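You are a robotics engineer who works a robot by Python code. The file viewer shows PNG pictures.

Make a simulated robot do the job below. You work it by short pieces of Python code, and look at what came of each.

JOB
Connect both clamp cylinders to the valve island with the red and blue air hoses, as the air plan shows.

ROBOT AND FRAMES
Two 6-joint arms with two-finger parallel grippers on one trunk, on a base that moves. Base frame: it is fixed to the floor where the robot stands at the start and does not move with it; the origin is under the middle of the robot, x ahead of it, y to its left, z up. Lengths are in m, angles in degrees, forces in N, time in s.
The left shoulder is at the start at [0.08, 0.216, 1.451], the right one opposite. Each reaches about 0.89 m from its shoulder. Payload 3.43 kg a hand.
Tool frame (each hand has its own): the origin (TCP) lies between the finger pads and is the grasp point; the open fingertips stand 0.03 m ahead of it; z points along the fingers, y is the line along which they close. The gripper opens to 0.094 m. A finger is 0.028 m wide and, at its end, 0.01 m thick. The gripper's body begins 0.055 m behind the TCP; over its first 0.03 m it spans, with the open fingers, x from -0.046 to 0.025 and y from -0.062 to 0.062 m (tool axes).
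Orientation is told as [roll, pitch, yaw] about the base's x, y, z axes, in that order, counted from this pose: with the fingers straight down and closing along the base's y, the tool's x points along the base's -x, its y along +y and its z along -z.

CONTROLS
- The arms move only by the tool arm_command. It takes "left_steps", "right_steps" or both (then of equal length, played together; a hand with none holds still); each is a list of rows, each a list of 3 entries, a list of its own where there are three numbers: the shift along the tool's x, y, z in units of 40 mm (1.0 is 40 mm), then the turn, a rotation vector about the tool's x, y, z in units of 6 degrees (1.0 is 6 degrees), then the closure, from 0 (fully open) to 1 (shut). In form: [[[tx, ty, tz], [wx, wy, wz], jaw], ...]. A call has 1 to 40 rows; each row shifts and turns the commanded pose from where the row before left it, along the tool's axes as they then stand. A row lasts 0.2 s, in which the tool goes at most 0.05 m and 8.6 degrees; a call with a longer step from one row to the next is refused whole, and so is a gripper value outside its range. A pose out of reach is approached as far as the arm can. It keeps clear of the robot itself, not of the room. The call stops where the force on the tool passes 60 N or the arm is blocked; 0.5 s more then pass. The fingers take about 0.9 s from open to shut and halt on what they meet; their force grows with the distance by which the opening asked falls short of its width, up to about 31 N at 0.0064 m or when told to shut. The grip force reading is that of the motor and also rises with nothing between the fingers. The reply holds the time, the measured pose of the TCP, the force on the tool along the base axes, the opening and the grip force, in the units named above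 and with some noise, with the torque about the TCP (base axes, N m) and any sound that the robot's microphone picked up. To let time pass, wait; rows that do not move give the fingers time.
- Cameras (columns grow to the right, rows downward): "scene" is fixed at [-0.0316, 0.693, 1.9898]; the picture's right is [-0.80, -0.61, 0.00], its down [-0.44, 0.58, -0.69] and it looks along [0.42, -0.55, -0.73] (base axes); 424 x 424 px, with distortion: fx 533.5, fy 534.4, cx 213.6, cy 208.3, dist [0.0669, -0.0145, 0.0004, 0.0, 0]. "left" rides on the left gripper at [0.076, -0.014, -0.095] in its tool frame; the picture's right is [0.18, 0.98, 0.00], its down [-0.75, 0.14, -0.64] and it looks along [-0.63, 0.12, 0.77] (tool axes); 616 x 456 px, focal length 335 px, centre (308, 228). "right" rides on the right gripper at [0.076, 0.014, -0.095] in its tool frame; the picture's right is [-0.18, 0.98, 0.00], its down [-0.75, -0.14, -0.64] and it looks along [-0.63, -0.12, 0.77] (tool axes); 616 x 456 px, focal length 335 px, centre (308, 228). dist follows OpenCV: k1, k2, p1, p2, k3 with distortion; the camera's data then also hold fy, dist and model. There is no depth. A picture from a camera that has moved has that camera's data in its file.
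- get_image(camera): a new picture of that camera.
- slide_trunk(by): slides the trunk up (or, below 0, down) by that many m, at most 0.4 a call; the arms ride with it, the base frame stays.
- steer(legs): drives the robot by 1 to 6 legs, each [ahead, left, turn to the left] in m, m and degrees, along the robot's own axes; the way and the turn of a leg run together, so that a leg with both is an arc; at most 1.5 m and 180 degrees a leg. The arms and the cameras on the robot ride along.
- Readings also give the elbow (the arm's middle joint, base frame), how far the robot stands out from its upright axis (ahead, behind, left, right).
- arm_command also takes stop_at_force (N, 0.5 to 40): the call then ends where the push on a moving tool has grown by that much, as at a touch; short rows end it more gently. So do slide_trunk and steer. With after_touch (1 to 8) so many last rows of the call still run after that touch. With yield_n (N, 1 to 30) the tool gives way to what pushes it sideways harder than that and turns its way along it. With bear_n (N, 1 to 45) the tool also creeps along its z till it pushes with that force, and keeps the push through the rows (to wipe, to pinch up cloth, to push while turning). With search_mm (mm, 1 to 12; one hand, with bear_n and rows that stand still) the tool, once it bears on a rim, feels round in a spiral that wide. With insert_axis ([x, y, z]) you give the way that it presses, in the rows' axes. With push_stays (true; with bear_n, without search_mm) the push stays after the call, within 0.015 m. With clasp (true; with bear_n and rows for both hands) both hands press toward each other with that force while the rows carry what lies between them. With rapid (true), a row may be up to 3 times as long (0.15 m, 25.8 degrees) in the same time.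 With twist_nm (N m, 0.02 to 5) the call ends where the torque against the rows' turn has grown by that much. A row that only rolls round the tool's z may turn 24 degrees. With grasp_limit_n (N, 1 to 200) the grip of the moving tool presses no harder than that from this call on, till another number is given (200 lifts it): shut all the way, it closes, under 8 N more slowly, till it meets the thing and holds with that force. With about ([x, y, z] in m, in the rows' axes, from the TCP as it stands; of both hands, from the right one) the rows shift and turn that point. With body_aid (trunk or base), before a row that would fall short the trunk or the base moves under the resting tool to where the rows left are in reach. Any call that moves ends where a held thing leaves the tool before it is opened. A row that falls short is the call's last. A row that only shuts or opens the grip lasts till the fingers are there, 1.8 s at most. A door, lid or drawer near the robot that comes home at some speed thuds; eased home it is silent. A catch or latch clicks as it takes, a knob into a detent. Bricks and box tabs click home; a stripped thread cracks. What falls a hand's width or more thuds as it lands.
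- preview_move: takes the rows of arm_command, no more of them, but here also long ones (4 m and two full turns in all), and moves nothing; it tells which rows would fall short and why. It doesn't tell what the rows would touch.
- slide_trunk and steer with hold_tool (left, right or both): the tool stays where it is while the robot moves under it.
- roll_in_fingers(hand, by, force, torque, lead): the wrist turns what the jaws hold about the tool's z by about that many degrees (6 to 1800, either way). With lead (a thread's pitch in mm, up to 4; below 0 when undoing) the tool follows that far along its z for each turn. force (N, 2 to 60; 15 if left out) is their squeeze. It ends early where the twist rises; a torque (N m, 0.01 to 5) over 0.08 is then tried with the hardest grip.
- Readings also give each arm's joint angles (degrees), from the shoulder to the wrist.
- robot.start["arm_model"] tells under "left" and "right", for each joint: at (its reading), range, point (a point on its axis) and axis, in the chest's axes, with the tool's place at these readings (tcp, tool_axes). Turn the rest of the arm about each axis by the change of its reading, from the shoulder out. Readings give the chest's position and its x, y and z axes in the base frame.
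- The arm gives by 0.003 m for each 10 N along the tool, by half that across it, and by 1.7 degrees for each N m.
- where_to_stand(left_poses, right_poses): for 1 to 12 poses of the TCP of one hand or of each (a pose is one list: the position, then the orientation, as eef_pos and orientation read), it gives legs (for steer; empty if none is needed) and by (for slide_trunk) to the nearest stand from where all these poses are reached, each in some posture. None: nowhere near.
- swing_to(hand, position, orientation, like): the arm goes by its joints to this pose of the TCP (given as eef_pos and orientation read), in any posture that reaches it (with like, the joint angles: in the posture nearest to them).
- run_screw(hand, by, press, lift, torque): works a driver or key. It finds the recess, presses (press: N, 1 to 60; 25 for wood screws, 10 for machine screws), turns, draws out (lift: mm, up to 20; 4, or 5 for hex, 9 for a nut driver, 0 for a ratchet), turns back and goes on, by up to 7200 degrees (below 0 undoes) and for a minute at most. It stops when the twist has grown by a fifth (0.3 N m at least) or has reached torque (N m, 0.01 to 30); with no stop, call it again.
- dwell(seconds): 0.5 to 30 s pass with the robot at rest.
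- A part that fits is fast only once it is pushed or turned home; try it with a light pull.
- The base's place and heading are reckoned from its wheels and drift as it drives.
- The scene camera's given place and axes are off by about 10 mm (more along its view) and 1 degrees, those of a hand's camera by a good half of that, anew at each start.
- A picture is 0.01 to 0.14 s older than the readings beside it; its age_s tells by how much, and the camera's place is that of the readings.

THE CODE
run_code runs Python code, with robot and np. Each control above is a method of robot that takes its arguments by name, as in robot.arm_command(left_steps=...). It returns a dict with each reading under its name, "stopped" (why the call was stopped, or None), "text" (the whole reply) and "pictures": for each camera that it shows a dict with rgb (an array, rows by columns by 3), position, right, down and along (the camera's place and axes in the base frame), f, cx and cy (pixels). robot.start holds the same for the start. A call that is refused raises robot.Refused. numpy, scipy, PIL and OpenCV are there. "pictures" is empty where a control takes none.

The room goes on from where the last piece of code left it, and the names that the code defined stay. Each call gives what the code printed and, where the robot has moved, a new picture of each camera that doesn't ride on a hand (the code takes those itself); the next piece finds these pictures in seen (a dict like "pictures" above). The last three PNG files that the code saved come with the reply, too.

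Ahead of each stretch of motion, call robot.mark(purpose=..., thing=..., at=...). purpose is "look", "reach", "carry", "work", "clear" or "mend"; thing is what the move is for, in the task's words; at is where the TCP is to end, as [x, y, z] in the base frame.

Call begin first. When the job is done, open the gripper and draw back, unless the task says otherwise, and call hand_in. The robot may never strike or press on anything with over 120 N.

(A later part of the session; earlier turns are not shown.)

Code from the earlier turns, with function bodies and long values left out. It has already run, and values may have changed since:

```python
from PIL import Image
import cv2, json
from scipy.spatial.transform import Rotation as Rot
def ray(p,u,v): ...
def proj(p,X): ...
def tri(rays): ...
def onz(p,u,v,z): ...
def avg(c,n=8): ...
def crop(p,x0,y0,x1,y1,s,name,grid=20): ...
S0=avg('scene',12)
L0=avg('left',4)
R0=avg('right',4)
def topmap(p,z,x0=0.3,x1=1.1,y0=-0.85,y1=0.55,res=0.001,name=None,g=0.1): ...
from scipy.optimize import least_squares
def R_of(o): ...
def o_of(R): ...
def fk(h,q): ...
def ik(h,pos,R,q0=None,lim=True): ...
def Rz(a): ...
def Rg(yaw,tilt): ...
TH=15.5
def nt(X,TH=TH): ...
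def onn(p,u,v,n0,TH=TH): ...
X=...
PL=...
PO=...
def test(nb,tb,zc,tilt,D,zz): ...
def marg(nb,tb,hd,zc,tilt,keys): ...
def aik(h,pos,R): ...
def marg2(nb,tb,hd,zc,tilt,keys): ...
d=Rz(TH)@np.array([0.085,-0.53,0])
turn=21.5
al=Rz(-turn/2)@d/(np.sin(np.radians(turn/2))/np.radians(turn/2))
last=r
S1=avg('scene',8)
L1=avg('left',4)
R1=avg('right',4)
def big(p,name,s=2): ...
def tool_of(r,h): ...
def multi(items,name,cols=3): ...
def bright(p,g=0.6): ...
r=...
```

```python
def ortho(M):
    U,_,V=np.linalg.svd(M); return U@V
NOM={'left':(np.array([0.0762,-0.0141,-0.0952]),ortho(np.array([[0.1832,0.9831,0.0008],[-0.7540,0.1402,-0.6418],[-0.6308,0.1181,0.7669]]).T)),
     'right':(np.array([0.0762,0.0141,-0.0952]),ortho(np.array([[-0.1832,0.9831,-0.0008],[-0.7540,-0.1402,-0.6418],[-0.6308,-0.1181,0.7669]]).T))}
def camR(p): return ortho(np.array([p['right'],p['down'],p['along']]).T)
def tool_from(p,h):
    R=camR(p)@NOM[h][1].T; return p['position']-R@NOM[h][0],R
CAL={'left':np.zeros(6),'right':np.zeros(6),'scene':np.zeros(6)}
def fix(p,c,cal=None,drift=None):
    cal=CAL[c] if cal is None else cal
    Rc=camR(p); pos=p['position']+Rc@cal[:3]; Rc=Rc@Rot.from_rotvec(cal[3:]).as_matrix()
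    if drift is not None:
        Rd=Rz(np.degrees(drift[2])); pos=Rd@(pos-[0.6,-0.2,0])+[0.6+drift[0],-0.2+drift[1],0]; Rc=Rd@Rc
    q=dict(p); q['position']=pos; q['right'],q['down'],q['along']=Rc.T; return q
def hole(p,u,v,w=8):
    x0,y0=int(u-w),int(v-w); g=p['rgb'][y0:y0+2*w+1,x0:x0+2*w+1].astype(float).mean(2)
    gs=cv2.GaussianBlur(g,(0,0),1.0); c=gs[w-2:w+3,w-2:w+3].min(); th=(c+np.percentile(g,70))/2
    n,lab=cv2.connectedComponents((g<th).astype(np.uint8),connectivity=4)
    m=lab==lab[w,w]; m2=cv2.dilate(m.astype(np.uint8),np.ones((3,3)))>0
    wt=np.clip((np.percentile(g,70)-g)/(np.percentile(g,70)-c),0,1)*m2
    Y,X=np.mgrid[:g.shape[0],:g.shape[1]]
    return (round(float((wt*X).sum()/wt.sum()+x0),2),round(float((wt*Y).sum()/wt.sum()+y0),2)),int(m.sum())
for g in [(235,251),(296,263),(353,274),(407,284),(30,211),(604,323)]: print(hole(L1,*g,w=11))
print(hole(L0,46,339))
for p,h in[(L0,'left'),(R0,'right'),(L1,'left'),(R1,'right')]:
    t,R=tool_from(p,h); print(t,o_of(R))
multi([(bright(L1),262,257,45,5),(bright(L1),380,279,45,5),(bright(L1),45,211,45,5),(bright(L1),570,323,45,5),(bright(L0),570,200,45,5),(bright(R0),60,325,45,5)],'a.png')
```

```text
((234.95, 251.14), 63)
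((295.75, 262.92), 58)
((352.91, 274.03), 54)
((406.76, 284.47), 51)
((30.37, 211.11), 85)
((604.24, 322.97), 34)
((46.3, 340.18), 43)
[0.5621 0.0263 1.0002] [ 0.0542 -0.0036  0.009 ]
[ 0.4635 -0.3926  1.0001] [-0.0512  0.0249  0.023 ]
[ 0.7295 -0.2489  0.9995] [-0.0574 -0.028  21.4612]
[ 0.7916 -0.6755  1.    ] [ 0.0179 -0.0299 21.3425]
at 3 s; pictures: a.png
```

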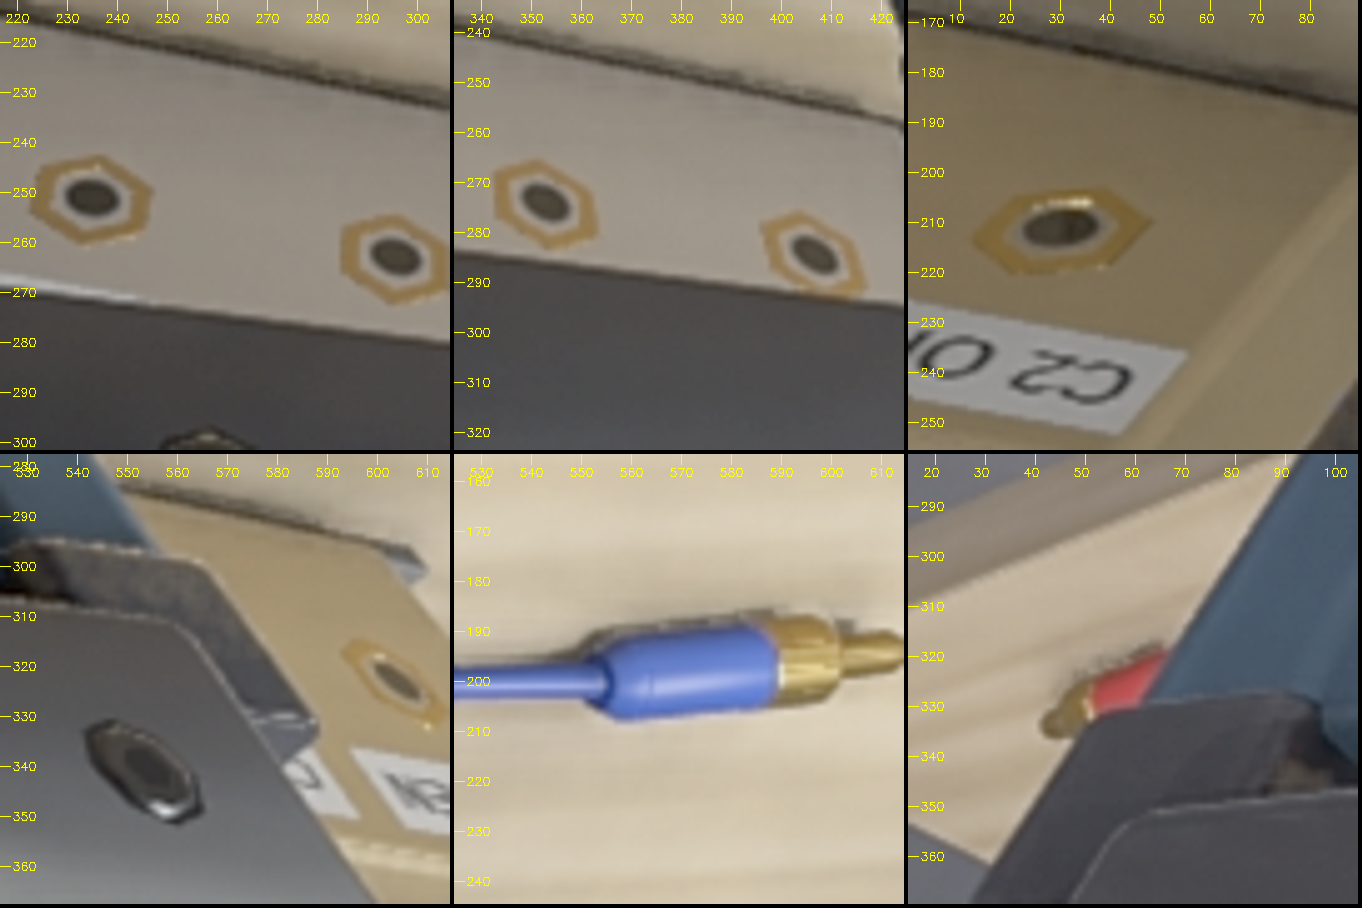

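```python
VIEWS={'S':(S1,'scene',False),'L0':(L0,'left',True),'R0':(R0,'right',True),'L1':(L1,'left',False),'R1':(R1,'right',False)}
OBS=[ # view, landmark, uv, sigma
('L1','b2',(234.95,251.14),.5),('L1','a2',(295.75,262.92),.5),('L1','b1',(352.91,274.03),.5),('L1','a1',(406.76,284.47),.5),('L1','R1',(30.37,211.11),.5),('L1','L1',(604.24,322.97),.5),
('L0','a2',(46.3,339.9),.7),
('S','L1',(122.3,220),.5),('S','L2',(133.5,204),.5),('S','a1',(157.4,169.2),.5),('S','b1',(164.7,158.8),.5),('S','a2',(172,148.5),.5),('S','b2',(178.7,138.7),.5),('S','R1',(197.3,111.7),.5),('S','R2',(204.7,101),.7),
('L1','BAr.tip',(151.7,112.3),1),('S','BAr.tip',(211.5,140.5),.5),('L1','BAr.mid',(181,118.7),1.5),('L1','BAr.end',(216,125.5),2),('S','BAr.end',(208.3,148),.8),
('R1','BBr.tip',(290.5,295),1),('S','BBr.tip',(223.3,76.8),.5),('R1','BBr.end',(329.5,281),1.5),('S','BBr.end',(223.5,84.5),.6),
('L0','BBl.tip',(69,77.3),1),('S','BBl.tip',(227.9,210.2),.5),('L0','BBl.end',(26,108.5),2),('S','BBl.end',(227.7,198.6),.6),
('L0','BAl.tip',(611,194),1.5),('S','BAl.tip',(117.2,309),.5),('L0','BAl.end',(554,200),1.5),('S','BAl.end',(126,294),.6),('L0','BAl.mid',(586,196.5),1.5),
('R0','RBr.tip',(44.3,333.3),1),('S','RBr.tip',(310.2,97.2),.5),('S','RBr.end',(307,105),.6),
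('S','RAr.tip',(259,179),.5),('S','RAr.end',(254.3,189),.6),('S','RBl.tip',(245.9,232),.5),('S','RBl.end',(251.5,220.3),.6),('S','RAl.tip',(159,374.5),.5),('S','RAl.end',(167.8,356.3),.6),
]
FING={'left':[((1,-1),(218.3,127.3)),((-1,-1),(217.5,184.5)),((1,1),(437,165.7)),((-1,1),(413.8,213.3))],
      'right':[((1,-1),(187.8,176)),((-1,-1),(211.3,226)),((1,1),(422.2,138.2)),((-1,1),(420,197.5))]}
SCR={'left':[(159,297.3),(258,308.3),(474,332),(553.7,341)],'right':[(67.5,392),(160,384),(413,361),(530.5,351)]}
TOOLOBS=[] # extra (hand, point in tool frame, uv, sigma)
PRI={}
def addp(k,v,s): PRI[k]=(np.atleast_1d(np.array(v,float)),np.atleast_1d(np.array(s,float)))
addp('left',np.zeros(6),[.005]*3+[.009]*3); addp('right',np.zeros(6),[.005]*3+[.009]*3); addp('scene',np.zeros(6),[.012,.012,.02]+[.017]*3)
addp('drift',np.zeros(3),[.008,.008,.008]); addp('TH',15.5,3); addp('zt',0.87,.05); addp('n0',0.745,.05); addp('zp',0.917,.05)
addp('dn',[0,0],[.002,.002]); addp('dz',[0,0],[.001,.001])
addp('fing',[.014,.047,.03],[.001,.0004,.0005]); addp('scr',[.025,.02,.045,-.065],[.01,.02,.02,.02]); addp('plug',[.02,.025,.008],[.01,.01,.0005])
for k,v in PO.items(): addp(k,v[2],.1)
for k,v in PL.items(): addp(k,[*(Rz(15.5)@[v[1],v[2],0])[:2],v[3]+15.5],[.1,.1,20])
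def land(X,name):
    if name in PO:
        i={'L':0,'R':1}.get(name[0]); dn=X['dn'][i] if i is not None else 0; dz=X['dz'][i] if i is not None else 0
        return Rz(X['TH'][0])@np.array([X['n0'][0]+dn,X[name][0],X['zp'][0]+dz])
    if '.' in name:
        k,f=name.split('.'); x,y,a=X[k]; s={'tip':X['plug'][0],'mid':0,'end':-X['plug'][1]}[f]
        return np.array([x+s*np.cos(np.radians(a)),y+s*np.sin(np.radians(a)),X['zt'][0]+X['plug'][2]])
    return X[name]
def toolcam(h,cal=None):
    p=dict(position=NOM[h][0],right=NOM[h][1][:,0],down=NOM[h][1][:,1],along=NOM[h][1][:,2],f=334.9,cx=308.,cy=228.)
    return fix(p,h,cal)
EXTRA=[]
def solve(show=True):
    global X,SD
    keys=list(PRI); ofs=np.cumsum([0]+[len(PRI[k][0]) for k in keys])
    mu=np.concatenate([PRI[k][0] for k in keys]); sg=np.concatenate([PRI[k][1] for k in keys])
    def un(z):
        x=mu+z*sg; return {k:x[ofs[i]:ofs[i+1]] for i,k in enumerate(keys)}
    def f(z,lab=None):
        X=un(z); r=[z]
        V={}
        for k,(p,c,old) in VIEWS.items():
            q=fix(p,c,X[c],X['drift'] if old else None)
            if 'v_'+k in X: q=fix(q,c,X['v_'+k])
            V[k]=q
        for v,l,uv,s in OBS:
            e=proj(V[v],land(X,l))[0]-uv; r.append(e/s)
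            if lab is not None: lab.append((v,l,e,s))
        for h in FING:
            c=toolcam(h,X[h]); F=X['fing']; S=X['scr']
            for (sx,sy),uv in FING[h]:
                e=proj(c,[sx*F[0],sy*F[1],F[2]])[0]-uv; r.append(e/.8)
                if lab is not None: lab.append((h,'fing',e,.8))
            for y,uv in zip([-S[2],-S[1],S[1],S[2]],SCR[h]):
                e=proj(c,[S[0],y,S[3]])[0]-uv; r.append(e/1.5)
                if lab is not None: lab.append((h,'scr',e,1.5))
        for h,pt,uv,s in TOOLOBS:
            e=proj(toolcam(h,X[h]),pt)[0]-uv; r.append(e/s)
            if lab is not None: lab.append((h,'tool',e,s))
        for g in EXTRA: r.append(np.atleast_1d(g(X)))
        return np.concatenate(r)
    z0=np.zeros(len(mu))
    if 'X' in globals() and isinstance(X,dict):
        z0=(np.concatenate([X.get(k,PRI[k][0]) for k in keys])-mu)/sg
    s=least_squares(f,z0,loss='soft_l1',f_scale=2.5)
    X=un(s.x); sd=np.sqrt(np.diag(np.linalg.inv(s.jac.T@s.jac)))*sg; SD={k:sd[ofs[i]:ofs[i+1]] for i,k in enumerate(keys)}
    for c in CAL: CAL[c]=X[c].copy()
    lab=[]; f(s.x,lab)
    print('cost',s.cost,len(lab))
    for v,l,e,sg_ in lab:
        if np.abs(e).max()>2*sg_: print('  res',v,l,e.round(1))
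    if show:
        for k in keys:
            if not k.startswith('v_') and (show is True or k in show): print(k,X[k],'+-',SD[k])
solve()
```

```text
cost 10.85123028444553 58
left [-0.0076  0.0026 -0.0038 -0.0014 -0.0013  0.001 ] +- [0.0006 0.0008 0.0013 0.0047 0.0036 0.0022]
right [-0.0003 -0.0036  0.0048 -0.0002  0.0077 -0.006 ] +- [0.0004 0.0007 0.0012 0.0047 0.0032 0.0025]
scene [-0.0042  0.0144  0.005  -0.0058 -0.0132 -0.0103] +- [0.0089 0.0073 0.0118 0.0046 0.0056 0.0058]
drift [-0.0058  0.008   0.0046] +- [0.0021 0.0028 0.0036]
TH [16.3431] +- [0.2703]
zt [0.8574] +- [0.0024]
n0 [0.7528] +- [0.0025]
zp [0.9057] +- [0.0023]
dn [ 0.0001 -0.    ] +- [0.0012 0.0012]
dz [-0.0001 -0.0001] +- [0.0008 0.0009]
fing [0.0136 0.0471 0.03  ] +- [0.0002 0.0004 0.0005]
scr [ 0.0236  0.0214  0.039  -0.0621] +- [0.0009 0.0004 0.0007 0.001 ]
plug [0.0202 0.0253 0.008 ] +- [0.0009 0.001  0.0005]
L1 [-0.1136] +- [0.0045]
L2 [-0.1773] +- [0.0043]
a1 [-0.3278] +- [0.0036]
b1 [-0.3781] +- [0.0035]
a2 [-0.4285] +- [0.0034]
b2 [-0.4787] +- [0.0035]
R1 [-0.6271] +- [0.0041]
R2 [-0.6908] +- [0.0056]
BAl [  0.5954   0.2736 108.0134] +- [0.0023 0.0044 1.8155]
BAr [  0.7953  -0.3243 -69.6135] +- [0.0014 0.001  1.8806]
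BBl [  0.5873  -0.147  128.3563] +- [0.0017 0.0027 1.3559]
BBr [  0.9799  -0.6372 -50.7692] +- [0.0027 0.0013 2.3672]
RAl [  0.4033   0.3345 106.8752] +- [0.0035 0.0048 2.265 ]
RAr [  0.5726  -0.2705 -72.832 ] +- [0.0021 0.0031 2.9415]
RBl [  0.4928  -0.1161 105.9943] +- [0.0023 0.0034 2.7487]
RBr [  0.6677  -0.7185 -71.5999] +- [0.003  0.0039 3.2602]
at 3 s; pictures: none, as the robot has not moved
```

```python
from scipy.interpolate import CubicSpline
from scipy.spatial.transform import RotationSpline
TILT=22.
CORNER=np.array([0.014,0,0.03])
def grasp_pose(k,dz=0.001,s=-0.0205,tilt=TILT,XX=None):
    XX=XX or X; x,y,a=XX[k]; R=Rg(a,tilt)
    c=np.array([x+s*np.cos(np.radians(a)),y+s*np.sin(np.radians(a)),XX['zt'][0]+dz])
    return c-R@CORNER,R
def cur(h):
    return tool_from(robot.get_image(camera=h)['pictures'][h],h)
def jaw(w): return float(np.clip(1-w/0.094,0,1))
def ease(u): return u*u*(3-2*u)*0.75+0.25*u
def path(way,N,knots=None,easing=ease):
    # way: list of (pos,R,jaw); smooth curve through them
    P_=np.array([w[0] for w in way]); Rs=Rot.from_matrix(np.array([w[1] for w in way])); J=[w[2] for w in way]
    if knots is None:
        d=np.maximum(np.linalg.norm(np.diff(P_,axis=0),axis=1)/0.04,np.degrees((Rs[1:]*Rs[:-1].inv()).magnitude())/8)+1e-6
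        knots=np.r_[0,np.cumsum(d)]/d.sum()
    from scipy.interpolate import PchipInterpolator as PC
    u=easing(np.arange(1,N+1)/N)
    eul=np.array([o_of(w[1]) for w in way]); eul[:,2]=np.degrees(np.unwrap(np.radians(eul[:,2])))
    ps=PC(knots,P_)(u); es=PC(knots,eul)(u); js=np.interp(u,knots,J)
    return [(ps[i],R_of(es[i]),js[i]) for i in range(N)]
def rows(start,poses):
    p,R=start[:2]; out=[]
    for q,Q,j in poses:
        out.append([[float(x) for x in R.T@(q-p)/0.04],[float(x) for x in np.degrees(Rot.from_matrix(R.T@Q).as_rotvec())/6],float(j)]); p,R=q,Q
    return out
def rowmax(rw): return round(max(np.linalg.norm(r[0]) for r in rw)*0.04,4),round(max(np.linalg.norm(r[1]) for r in rw)*6,2)
def chest(r=None):
    r=r or last; return np.array(r['chest position']),Rz(r['robot x, y, heading'][2])
def margin(h,p,R,zc=None):
    c,Rc=chest(); c=c.copy()
    if zc: c[2]=zc
    s,j=aik(h,Rc.T@(p-c),Rc.T@R); return round(float(s),3),round(float(j),1)
for zc in [1.41,1.43,1.45,1.47,1.5]:
    print(zc,{k:(margin(PL[k][0],*grasp_pose(k),zc),margin(PL[k][0],grasp_pose(k)[0]+[0,0,.045],grasp_pose(k)[1],zc)[1]) for k in PL})
```

```text
1.41 {'BAl': ((0.001, 62.7), 76.8), 'BAr': ((0.024, 93.0), 102.1), 'BBl': ((0.137, 111.4), 118.7), 'BBr': ((0.036, 75.5), 84.0), 'RAl': ((0.053, 73.2), 81.3), 'RAr': ((0.084, 111.3), 119.0), 'RBl': ((0.231, 105.3), 112.8), 'RBr': ((0.259, 96.5), 104.3)}
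1.43 {'BAl': ((-0.008, 0.0), 72.0), 'BAr': ((0.014, 87.9), 98.3), 'BBl': ((0.125, 108.0), 115.5), 'BBr': ((0.026, 71.2), 80.4), 'RAl': ((0.042, 69.2), 77.8), 'RAr': ((0.073, 107.7), 115.7), 'RBl': ((0.216, 101.9), 109.4), 'RBr': ((0.243, 93.1), 100.8)}
1.45 {'BAl': ((-0.019, 0.0), 65.4), 'BAr': ((0.003, 80.7), 94.2), 'BBl': ((0.112, 104.6), 112.2), 'BBr': ((0.015, 66.0), 76.6), 'RAl': ((0.031, 64.8), 74.1), 'RAr': ((0.061, 103.8), 112.2), 'RBl': ((0.201, 98.6), 106.1), 'RBr': ((0.227, 89.8), 97.3)}
1.47 {'BAl': ((-0.029, 0.0), 0.0), 'BAr': ((-0.008, 0.0), 89.3), 'BBl': ((0.099, 101.0), 108.9), 'BBr': ((0.004, 58.8), 72.3), 'RAl': ((0.02, 59.7), 70.2), 'RAr': ((0.049, 99.7), 108.6), 'RBl': ((0.186, 95.3), 102.8), 'RBr': ((0.211, 86.5), 94.0)}
1.5 {'BAl': ((-0.046, 0.0), 0.0), 'BAr': ((-0.025, 0.0), 77.2), 'BBl': ((0.079, 95.4), 103.7), 'BBr': ((-0.014, 0.0), 64.5), 'RAl': ((0.002, 47.8), 63.6), 'RAr': ((0.03, 92.7), 102.8), 'RBl': ((0.162, 90.3), 97.8), 'RBr': ((0.186, 81.5), 88.9)}
at 3 s; pictures: none, as the robot has not moved
```

```python
cl,cr=cur('left'),cur('right')
gl,gr=grasp_pose('BBl',dz=0.04),grasp_pose('BBr',dz=0.04)
JO=jaw(0.04)
N=18
pl=path([(*cl,0),(*gl,JO)],N); pr=path([(*cr,0),(*gr,JO)],N)
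rl,rr=rows(cl,pl),rows(cr,pr)
print(rowmax(rl),rowmax(rr))
print([margin('left',p,R) for p,R,j in pl]); print([margin('right',p,R) for p,R,j in pr])
r=robot.preview_move(left_steps=rl,right_steps=rr); print(r['text'])
crop(S1,180,40,260,170,8,'a.png'); crop(S1,245,0,310,90,10,'b.png');
```

```text
(np.float64(0.0131), np.float64(8.31)) (np.float64(0.015), np.float64(5.74))
[(0.113, 106.4), (0.118, 106.1), (0.124, 105.6), (0.131, 105.1), (0.138, 104.5), (0.144, 104.0), (0.15, 103.6), (0.154, 103.4), (0.157, 103.5), (0.158, 103.9), (0.157, 104.7), (0.155, 105.6), (0.152, 106.8), (0.148, 107.9), (0.144, 109.0), (0.141, 110.0), (0.138, 110.7), (0.136, 111.2)]
[(0.191, 113.8), (0.187, 112.5), (0.182, 110.8), (0.176, 108.6), (0.169, 106.1), (0.161, 103.3), (0.152, 100.3), (0.142, 97.2), (0.132, 94.0), (0.12, 91.0), (0.108, 88.1), (0.095, 85.5), (0.083, 83.1), (0.07, 81.0), (0.059, 79.1), (0.049, 77.5), (0.041, 76.2), (0.036, 75.3)]
every row is in reach
at 3 s; pictures: scene, a.png, b.png
```

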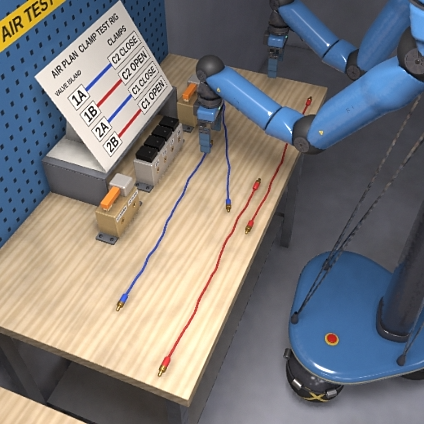

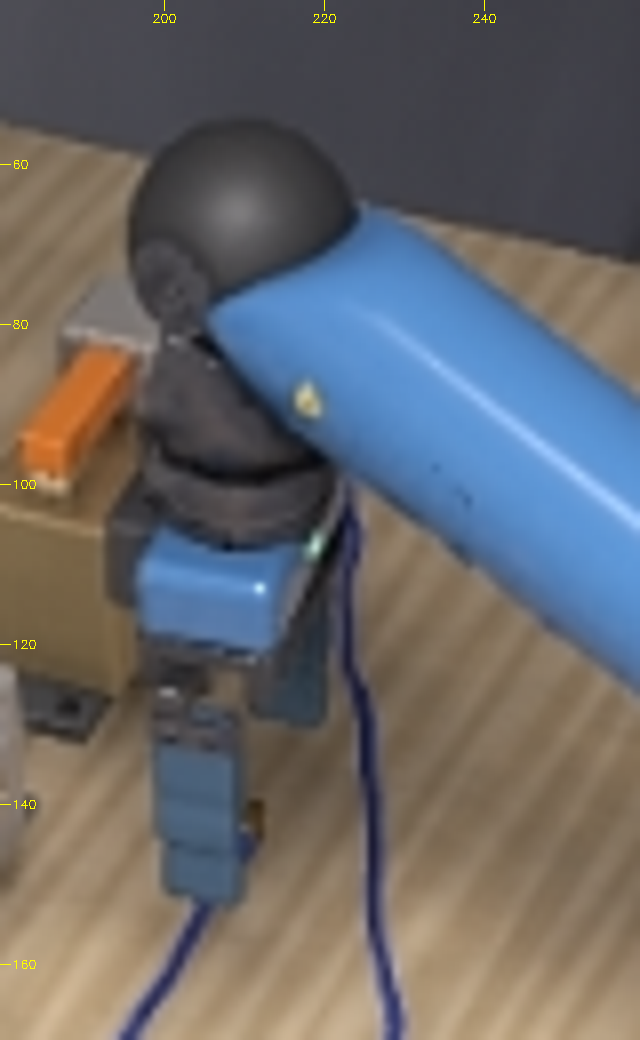

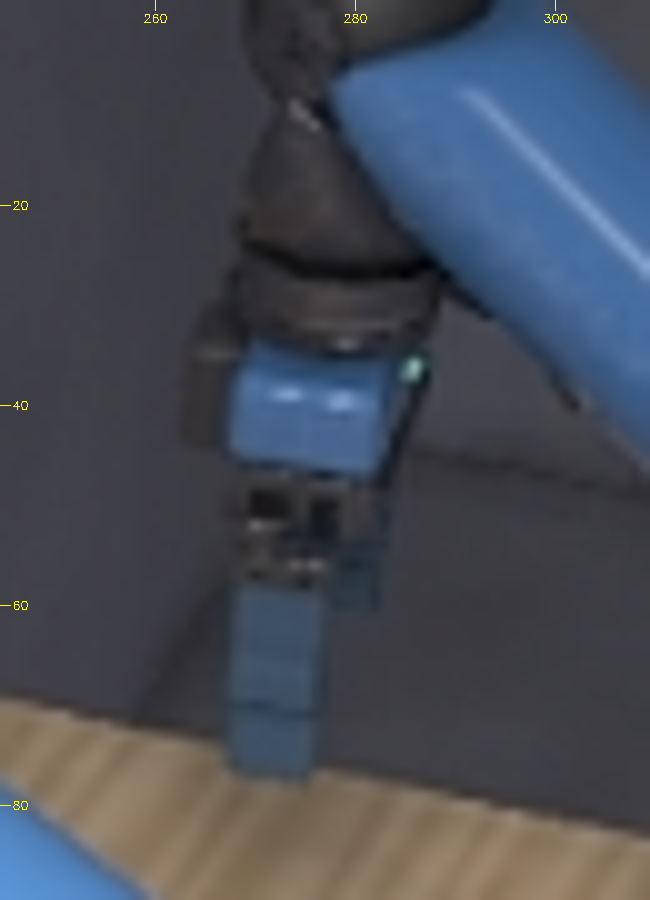

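```python
def show(r,keys=None):
    print('stopped:',r['stopped'])
    for line in r['text'].split('\n'):
        if not any(line.startswith(k) for k in ('left_elbow','right_elbow','trunk travel','stands out','chest axes')): print(line)
def look(tag,n=3):
    L=avg('left',n);R=avg('right',n); VIEWS['L'+tag]=(L,'left',False); VIEWS['R'+tag]=(R,'right',False)
    for k in('L'+tag,'R'+tag): addp('v_'+k,np.zeros(6),[.0003]*3+[.001]*3)
    return L,R
robot.mark(purpose='reach',thing='blue air hose, both plugs',at=[float(v) for v in grasp_pose('BBl')[0]])
last=robot.arm_command(left_steps=rl,right_steps=rr); show(last)
L2,R2=look('2')
for p,h,g in[(L2,'left',gl),(R2,'right',gr)]:
    t,R=tool_from(p,h); print(t-g[0],o_of(R),o_of(g[1]))
big(L2,'a.png');big(R2,'b.png')
```

```text
stopped: None
time: 8.0
left_eef_pos: [0.6009, -0.162, 0.931]
left_orientation: [0.2, -22.0, 128.4]
left_ft_force: [0.1, 0.3, -0.6]
left_ft_torque: [-0.03, 0.0, 0.03]
left_width: 0.0398
left_finger_force: 0.1
left_joint angles: [-18.0, 12.9, 0.0, 86.4, -19.2, -111.3, 119.7]
right_eef_pos: [0.969, -0.6232, 0.9292]
right_orientation: [-0.2, -21.8, -50.7]
right_ft_force: [0.6, 0.9, 0.2]
right_ft_torque: [0.0, -0.03, 0.0]
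right_width: 0.0398
right_finger_force: 0.0
right_joint angles: [12.4, 35.8, 0.0, 50.5, -19.6, -75.8, 62.9]
left joints allow a turn about the tool's z of: [290.0, -50.0]
right joints allow a turn about the tool's z of: [110.0, -230.0]
robot x, y, heading: [0.2166, -0.4787, 21.5]
chest position: [0.2174, -0.4795, 1.4508]
[ 0.0013 -0.0011  0.0011] [  0.1478 -22.0848 128.4141] [  0.     -22.     128.3563]
[ 0.0009 -0.0011  0.0005] [ -0.2045 -21.9201 -50.7981] [ -0.     -22.     -50.7692]
at 8 s; pictures: scene, a.png, b.png
```

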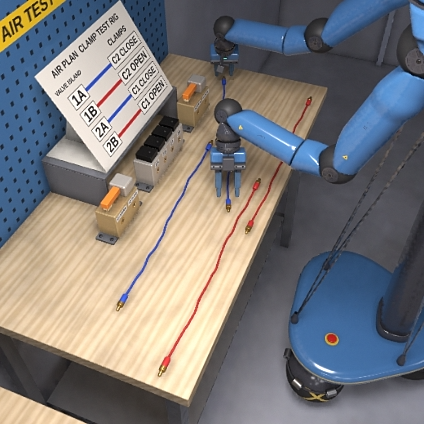

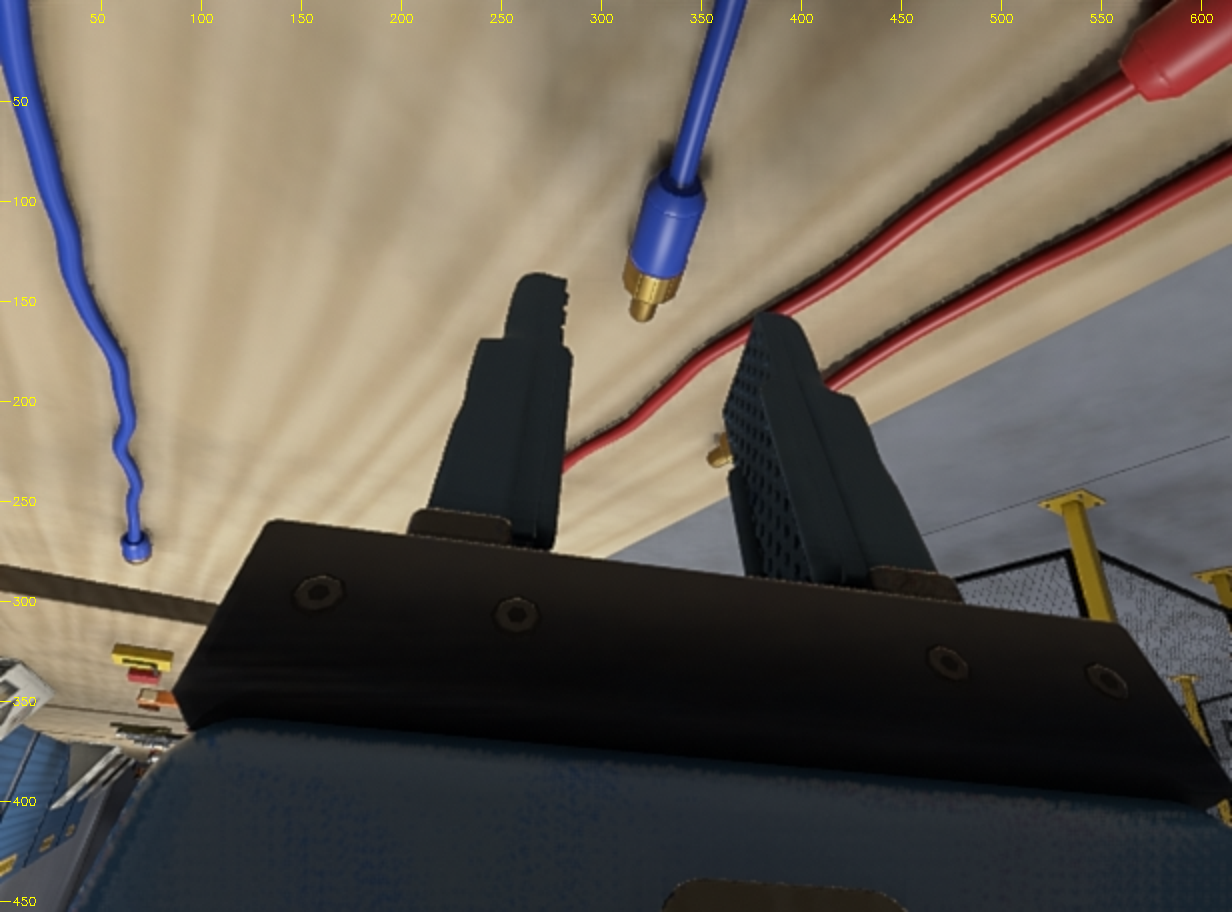

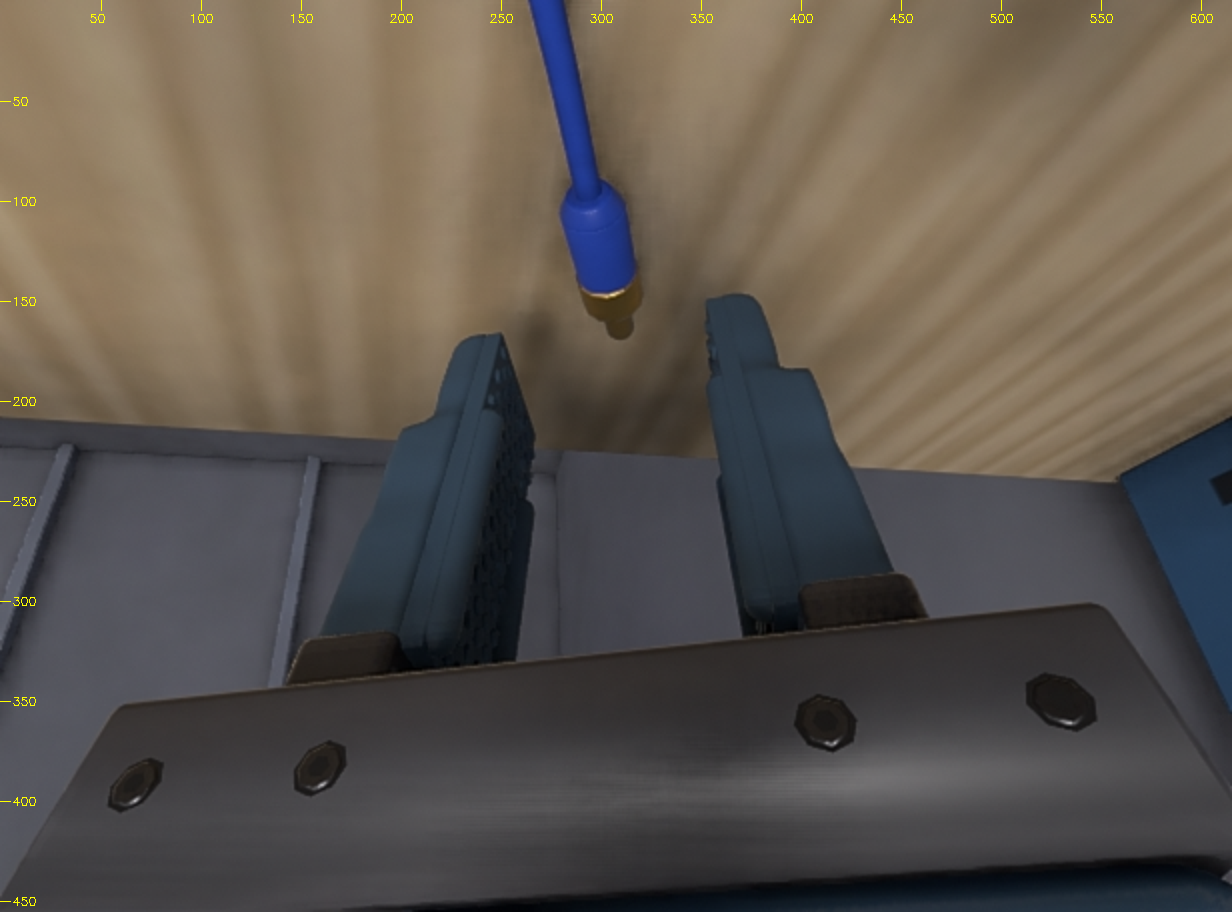

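```python
PROF=[(-0.0255,0.0050),(-0.021,0.0075),(0,0.0075),(0.0,0.008),(0.010,0.008),(0.010,0.004),(0.020,0.004)]
def overlay(p,c,items,u,v,w,s,pts=(),g=0.7):
    q=fix(p,c); x0,y0=int(u-w),int(v-w)
    x0=min(max(x0,0),p['rgb'].shape[1]-2*w);y0=min(max(y0,0),p['rgb'].shape[0]-2*w)
    a=crop(bright(p,g),x0,y0,x0+2*w,y0+2*w,s,None,grid=10)
    def dr(Pn,col):
        uv=(proj(q,Pn)-[x0-0.5,y0-0.5])*s
        for z in uv: cv2.circle(a,(int(z[0]),int(z[1])),1,col,-1)
    th=np.linspace(0,2*np.pi,36,endpoint=False)
    for o,ax,prof in items:
        ax=np.array(ax,float); e1=np.cross(ax,[0.01,0,1]);e1/=np.linalg.norm(e1);e2=np.cross(ax,e1)
        for ss,r_ in prof:
            if ss is None:
                cc=o+ax*0.020; d=cc-q['position']; d/=np.linalg.norm(d); f1=np.cross(d,e1+.3*e2);f1/=np.linalg.norm(f1); f2=np.cross(d,f1)
                dr(cc+r_*(np.outer(np.cos(th),f1)+np.outer(np.sin(th),f2)),(255,0,255))
            else: dr(o+ax*ss+r_*(np.outer(np.cos(th),e1)+np.outer(np.sin(th),e2)),(0,255,0))
    for pt in pts:
        z=(proj(q,pt)[0]-[x0-0.5,y0-0.5])*s; cv2.drawMarker(a,(int(z[0]),int(z[1])),(255,0,0),cv2.MARKER_CROSS,10,1)
    return a
def plugitem(k):
    a=np.radians(X[k][2]); return (land(X,k+'.mid'),[np.cos(a),np.sin(a),0],[(-0.0255,0.005),(-0.021,0.0075),(0,0.008),(0.010,0.008),(None,0.004)])
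def tile(ims,name,cols=2):
    H=max(i.shape[0] for i in ims);W=max(i.shape[1] for i in ims)
    rws=(len(ims)+cols-1)//cols; A=np.zeros((rws*(H+4),cols*(W+4),3),np.uint8)
    for k,i in enumerate(ims):
        r,c=divmod(k,cols); A[r*(H+4):r*(H+4)+i.shape[0],c*(W+4):c*(W+4)+i.shape[1]]=i
    Image.fromarray(A).save(name)
tile([overlay(L2,'left',[plugitem('BBl')],330,122,48,7),overlay(R2,'right',[plugitem('BBr')],302,128,48,7),overlay(L2,'left',[plugitem('BAl')],68,273,24,14),overlay(L2,'left',[plugitem('RBl')],362,215,24,14)],'a.png')
```

```text
at 8 s; pictures: a.png
```

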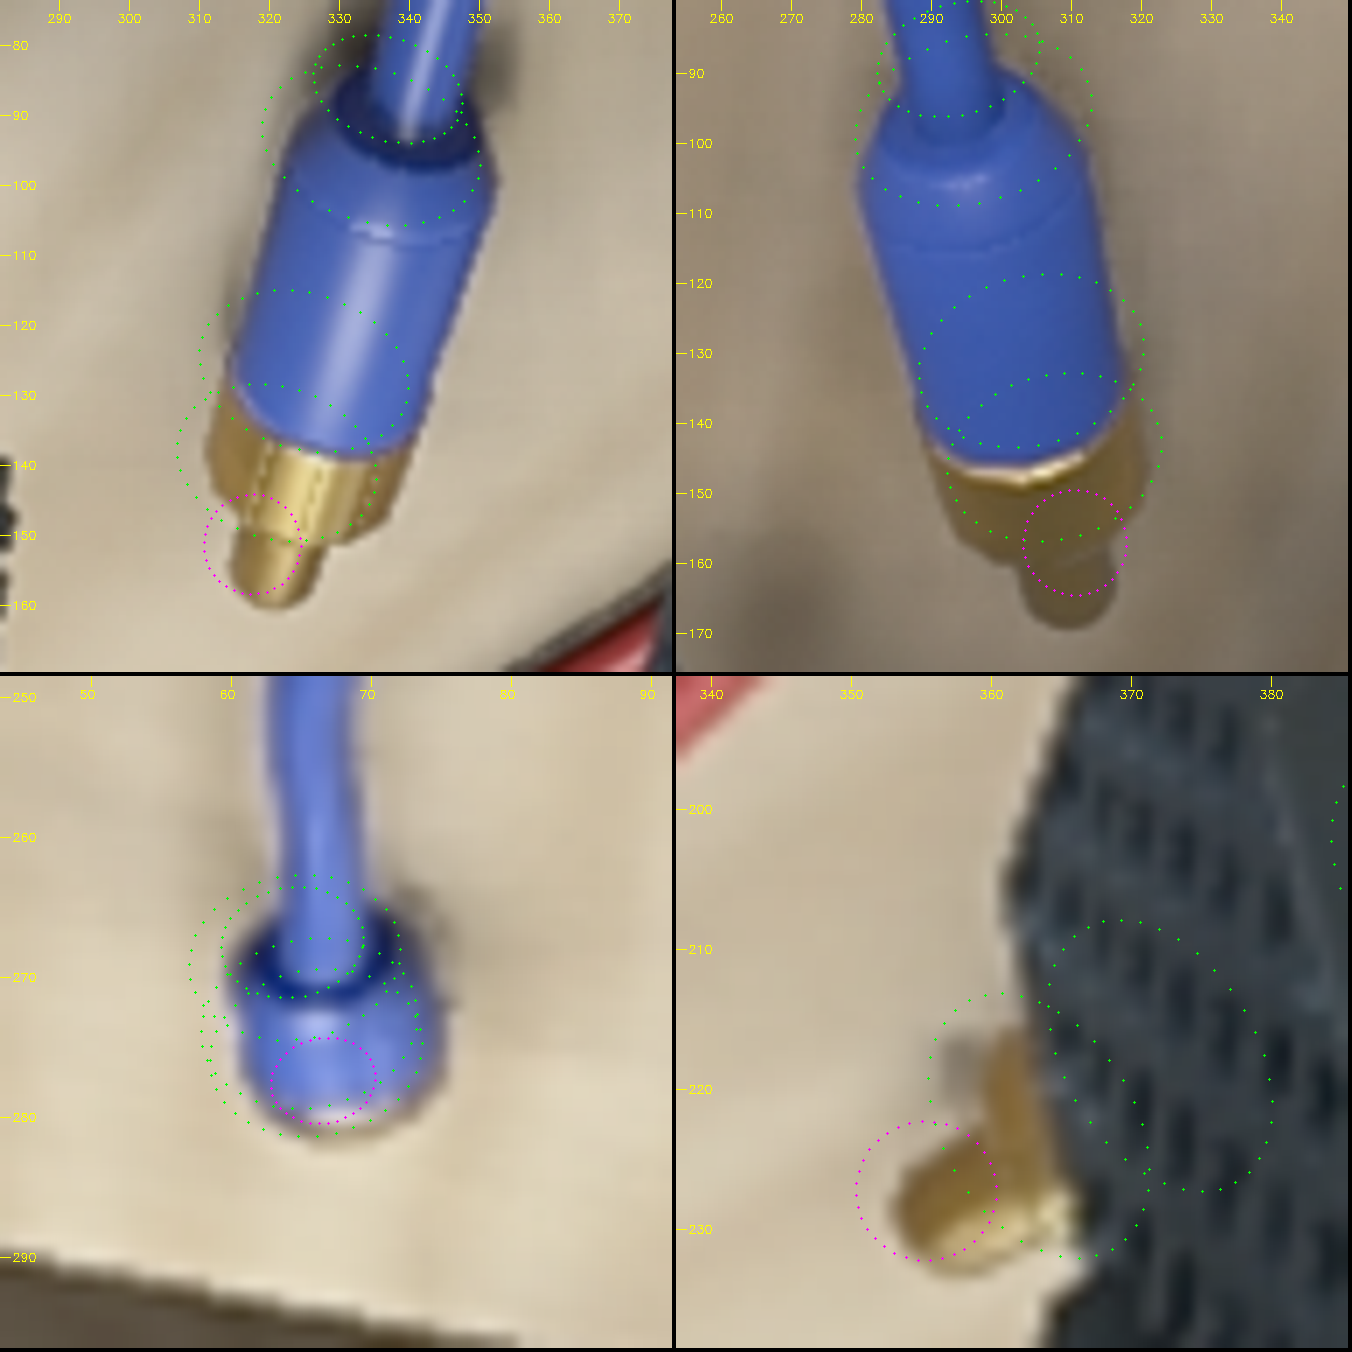

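```python
OBS+=[('L2','BBl.tip',(321,153.7),.7),('L2','BBl.end',(339.5,89.5),1),('L2','BAl.end',(66.3,267.7),.7),('L2','RBl.tip',(357.7,228.5),.7),
('R2','BBr.tip',(309.5,162.7),.7),('R2','BBr.end',(292,94.3),1)]
solve()
tile([overlay(L2,'left',[plugitem('BBl')],330,122,48,7),overlay(R2,'right',[plugitem('BBr')],302,128,48,7)],'a.png')
```

```text
cost 13.968706494778893 64
left [-0.0077  0.0024 -0.0055 -0.0046 -0.0013  0.0005] +- [0.0005 0.0006 0.001  0.0032 0.0029 0.0018]
right [-0.0002 -0.0038  0.0033 -0.0031  0.0068 -0.0054] +- [0.0004 0.0006 0.0009 0.0035 0.0029 0.0024]
scene [-0.0033  0.0118  0.0085 -0.0057 -0.0128 -0.0116] +- [0.0068 0.0054 0.0089 0.0035 0.0044 0.0041]
drift [-0.0053  0.0058  0.0059] +- [0.0013 0.0015 0.0025]
TH [16.3252] +- [0.2541]
zt [0.86] +- [0.0012]
n0 [0.7511] +- [0.002]
zp [0.9087] +- [0.0013]
dn [0.0002 0.    ] +- [0.0012 0.0012]
dz [-0.0003 -0.    ] +- [0.0007 0.0009]
fing [0.0138 0.0476 0.0299] +- [0.0002 0.0003 0.0005]
scr [ 0.0239  0.0217  0.0395 -0.063 ] +- [0.0007 0.0004 0.0006 0.0009]
plug [0.0202 0.0253 0.008 ] +- [0.0009 0.001  0.0005]
L1 [-0.1153] +- [0.004]
L2 [-0.1786] +- [0.004]
a1 [-0.3287] +- [0.0034]
b1 [-0.3787] +- [0.0033]
a2 [-0.4288] +- [0.0032]
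b2 [-0.4787] +- [0.0033]
R1 [-0.6261] +- [0.0037]
R2 [-0.6902] +- [0.0054]
BAl [  0.5946   0.2704 108.2067] +- [0.0014 0.0029 1.6173]
BAr [  0.7944  -0.3246 -69.5357] +- [0.0009 0.001  1.8777]
BBl [  0.587   -0.1488 129.1091] +- [0.001  0.0011 0.6998]
BBr [  0.9793  -0.6381 -50.633 ] +- [0.0009 0.0011 0.7143]
RAl [  0.4031   0.331  106.9472] +- [0.0023 0.0032 2.2448]
RAr [  0.5725  -0.2722 -72.7567] +- [0.0018 0.0021 2.9214]
RBl [  0.4928  -0.1184 106.1995] +- [0.0017 0.0015 2.4331]
RBr [  0.6677  -0.7197 -72.0983] +- [0.0021 0.0027 3.1839]
at 8 s; pictures: a.png
```

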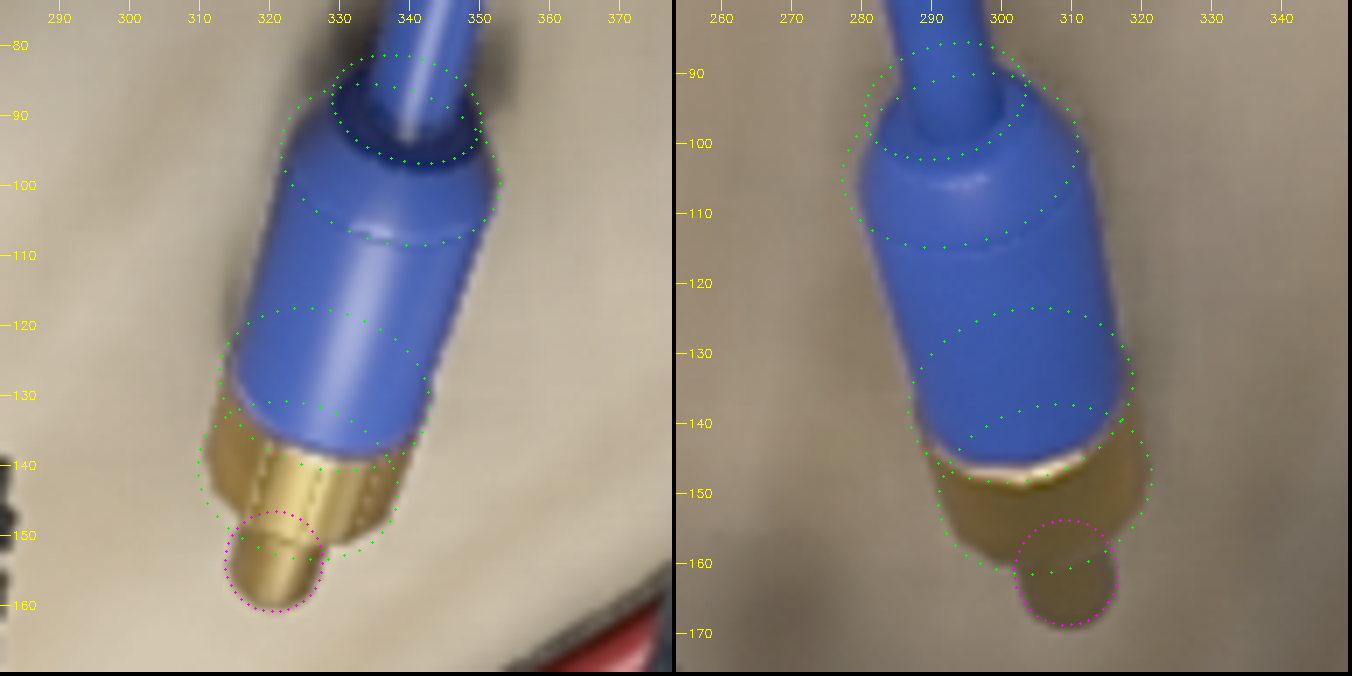

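```python
def lin(a,b,us,j):
    return [(a[0]+(b[0]-a[0])*u, Rot.from_rotvec(Rot.from_matrix(b[1]@a[1].T).as_rotvec()*min(1,u*1.3)).as_matrix()@a[1], j) for u in us]
cl,cr=cur('left'),cur('right')
def descend(c,k,dzend,j):
    g=grasp_pose(k,dz=0.005); e=grasp_pose(k,dz=dzend)
    return lin(c,g,np.arange(1,8)/7,j)+lin(g,e,[0.35,0.6,0.8,1.0],j)
pl=descend(cl,'BBl',-0.0015,JO); pr=descend(cr,'BBr',-0.0015,JO)
last=robot.arm_command(left_steps=rows(cl,pl),right_steps=rows(cr,pr),stop_at_force=2.5); show(last)
L3,R3=look('3')
for p,h,k in[(L3,'left','BBl'),(R3,'right','BBr')]:
    t,R=tool_from(p,h); g=grasp_pose(k,dz=0); print(t-g[0],o_of(R),o_of(g[1]),'corner z',(t+R@CORNER)[2])
tile([overlay(L3,'left',[plugitem('BBl')],322,190,64,5),overlay(R3,'right',[plugitem('BBr')],305,195,64,5)],'a.png')
```

```text
stopped: stopped in row 11 (right hand): the force on the tool changed by as much as was asked; the commanded pose now lies on the row's line, as far along as the tool got
time: 10.6
left_eef_pos: [0.5991, -0.1633, 0.8917]
left_orientation: [0.2, -22.1, 128.8]
left_ft_force: [0.0, -0.8, -0.2]
left_ft_torque: [-0.01, -0.01, 0.0]
left_width: 0.0398
left_finger_force: 0.1
left_joint angles: [-17.9, 12.9, 0.0, 79.7, -18.4, -105.1, 122.4]
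right_eef_pos: [0.9675, -0.6227, 0.8931]
right_orientation: [0.1, -22.0, -50.5]
right_ft_force: [0.0, -0.4, 0.6]
right_ft_torque: [-0.02, 0.02, 0.0]
right_width: 0.0398
right_finger_force: 0.1
right_joint angles: [12.4, 38.1, 0.0, 39.2, -20.4, -67.1, 65.7]
left joints allow a turn about the tool's z of: [290.0, -50.0]
right joints allow a turn about the tool's z of: [100.0, -230.0]
robot x, y, heading: [0.2166, -0.4787, 21.5]
chest position: [0.217, -0.4797, 1.4508]
stopped in row 11 (right hand): the force on the tool changed by as much as was asked; the commanded pose now lies on the row's line, as far along as the tool got
[-0.0003  0.0018 -0.0008] [  0.1691 -22.1411 128.7494] [  0.     -22.     129.1091] corner z 0.85911402595367
[ 0.0007 -0.0001 -0.0005] [  0.0125 -21.9493 -50.4764] [ -0.    -22.    -50.633] corner z 0.859421719188908
at 11 s; pictures: scene, a.png
```

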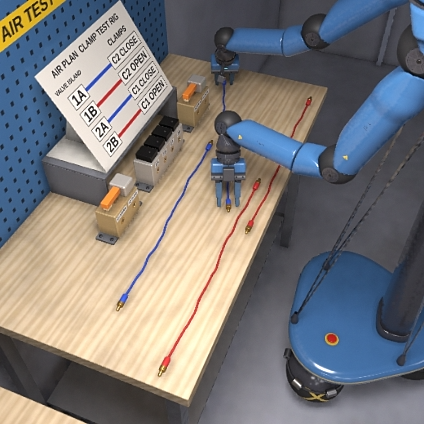

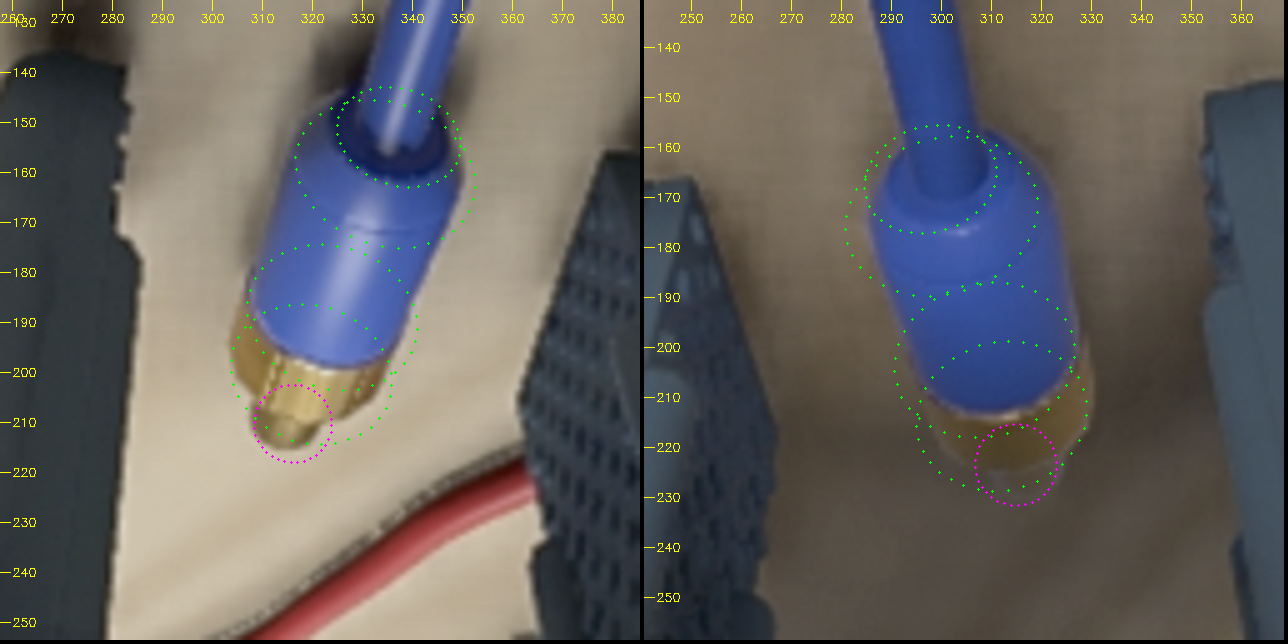

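```python
def shift_row(R,d,j): return [[float(v) for v in R.T@np.array(d)/0.04],[0.,0.,0.],float(j)]
Z=lambda j:[[0.,0.,0.],[0.,0.,0.],float(j)]
cl,cr=cur('left'),cur('right')
last=robot.arm_command(left_steps=[shift_row(cl[1],[0,0,0.0006],0.7),Z(1)],right_steps=[shift_row(cr[1],[0,0,0.0006],0.7),Z(1)]); show(last)
L4,R4=look('4',6)
for p,h,k in[(L4,'left','BBl'),(R4,'right','BBr')]:
    t,R=tool_from(p,h); g=grasp_pose(k,dz=0); print(t-g[0],o_of(R),o_of(g[1]),'corner z',(t+R@CORNER)[2])
tile([overlay(L4,'left',[],322,190,56,6,g=.55),overlay(R4,'right',[],305,195,56,6,g=.55),overlay(L3,'left',[],322,190,56,6,g=.55),overlay(R3,'right',[],305,195,56,6,g=.55)],'a.png')
```

```text
stopped: None
time: 11.6
left_eef_pos: [0.5989, -0.1646, 0.8939]
left_orientation: [-0.3, -22.1, 128.9]
left_ft_force: [0.9, -0.2, 0.5]
left_ft_torque: [-0.02, 0.04, 0.03]
left_width: 0.0146
left_finger_force: 30.4
left_joint angles: [-18.1, 12.5, 0.0, 80.3, -18.7, -105.0, 122.6]
right_eef_pos: [0.9666, -0.6241, 0.8932]
right_orientation: [-0.1, -21.9, -50.4]
right_ft_force: [0.1, 0.4, 0.0]
right_ft_torque: [0.0, 0.0, -0.02]
right_width: 0.0144
right_finger_force: 30.9
right_joint angles: [12.5, 37.9, 0.0, 39.7, -20.4, -67.4, 65.6]
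left joints allow a turn about the tool's z of: [290.0, -50.0]
right joints allow a turn about the tool's z of: [100.0, -230.0]
robot x, y, heading: [0.2166, -0.4786, 21.5]
chest position: [0.2172, -0.4796, 1.4508]
[-0.0001 -0.0003  0.001 ] [ -0.3076 -22.0503 128.9562] [  0.     -22.     129.1091] corner z 0.8609404477010308
[-0.0003 -0.0008  0.0006] [ -0.0844 -21.9545 -50.5555] [ -0.    -22.    -50.633] corner z 0.8605534787926037
at 12 s; pictures: scene, a.png
```

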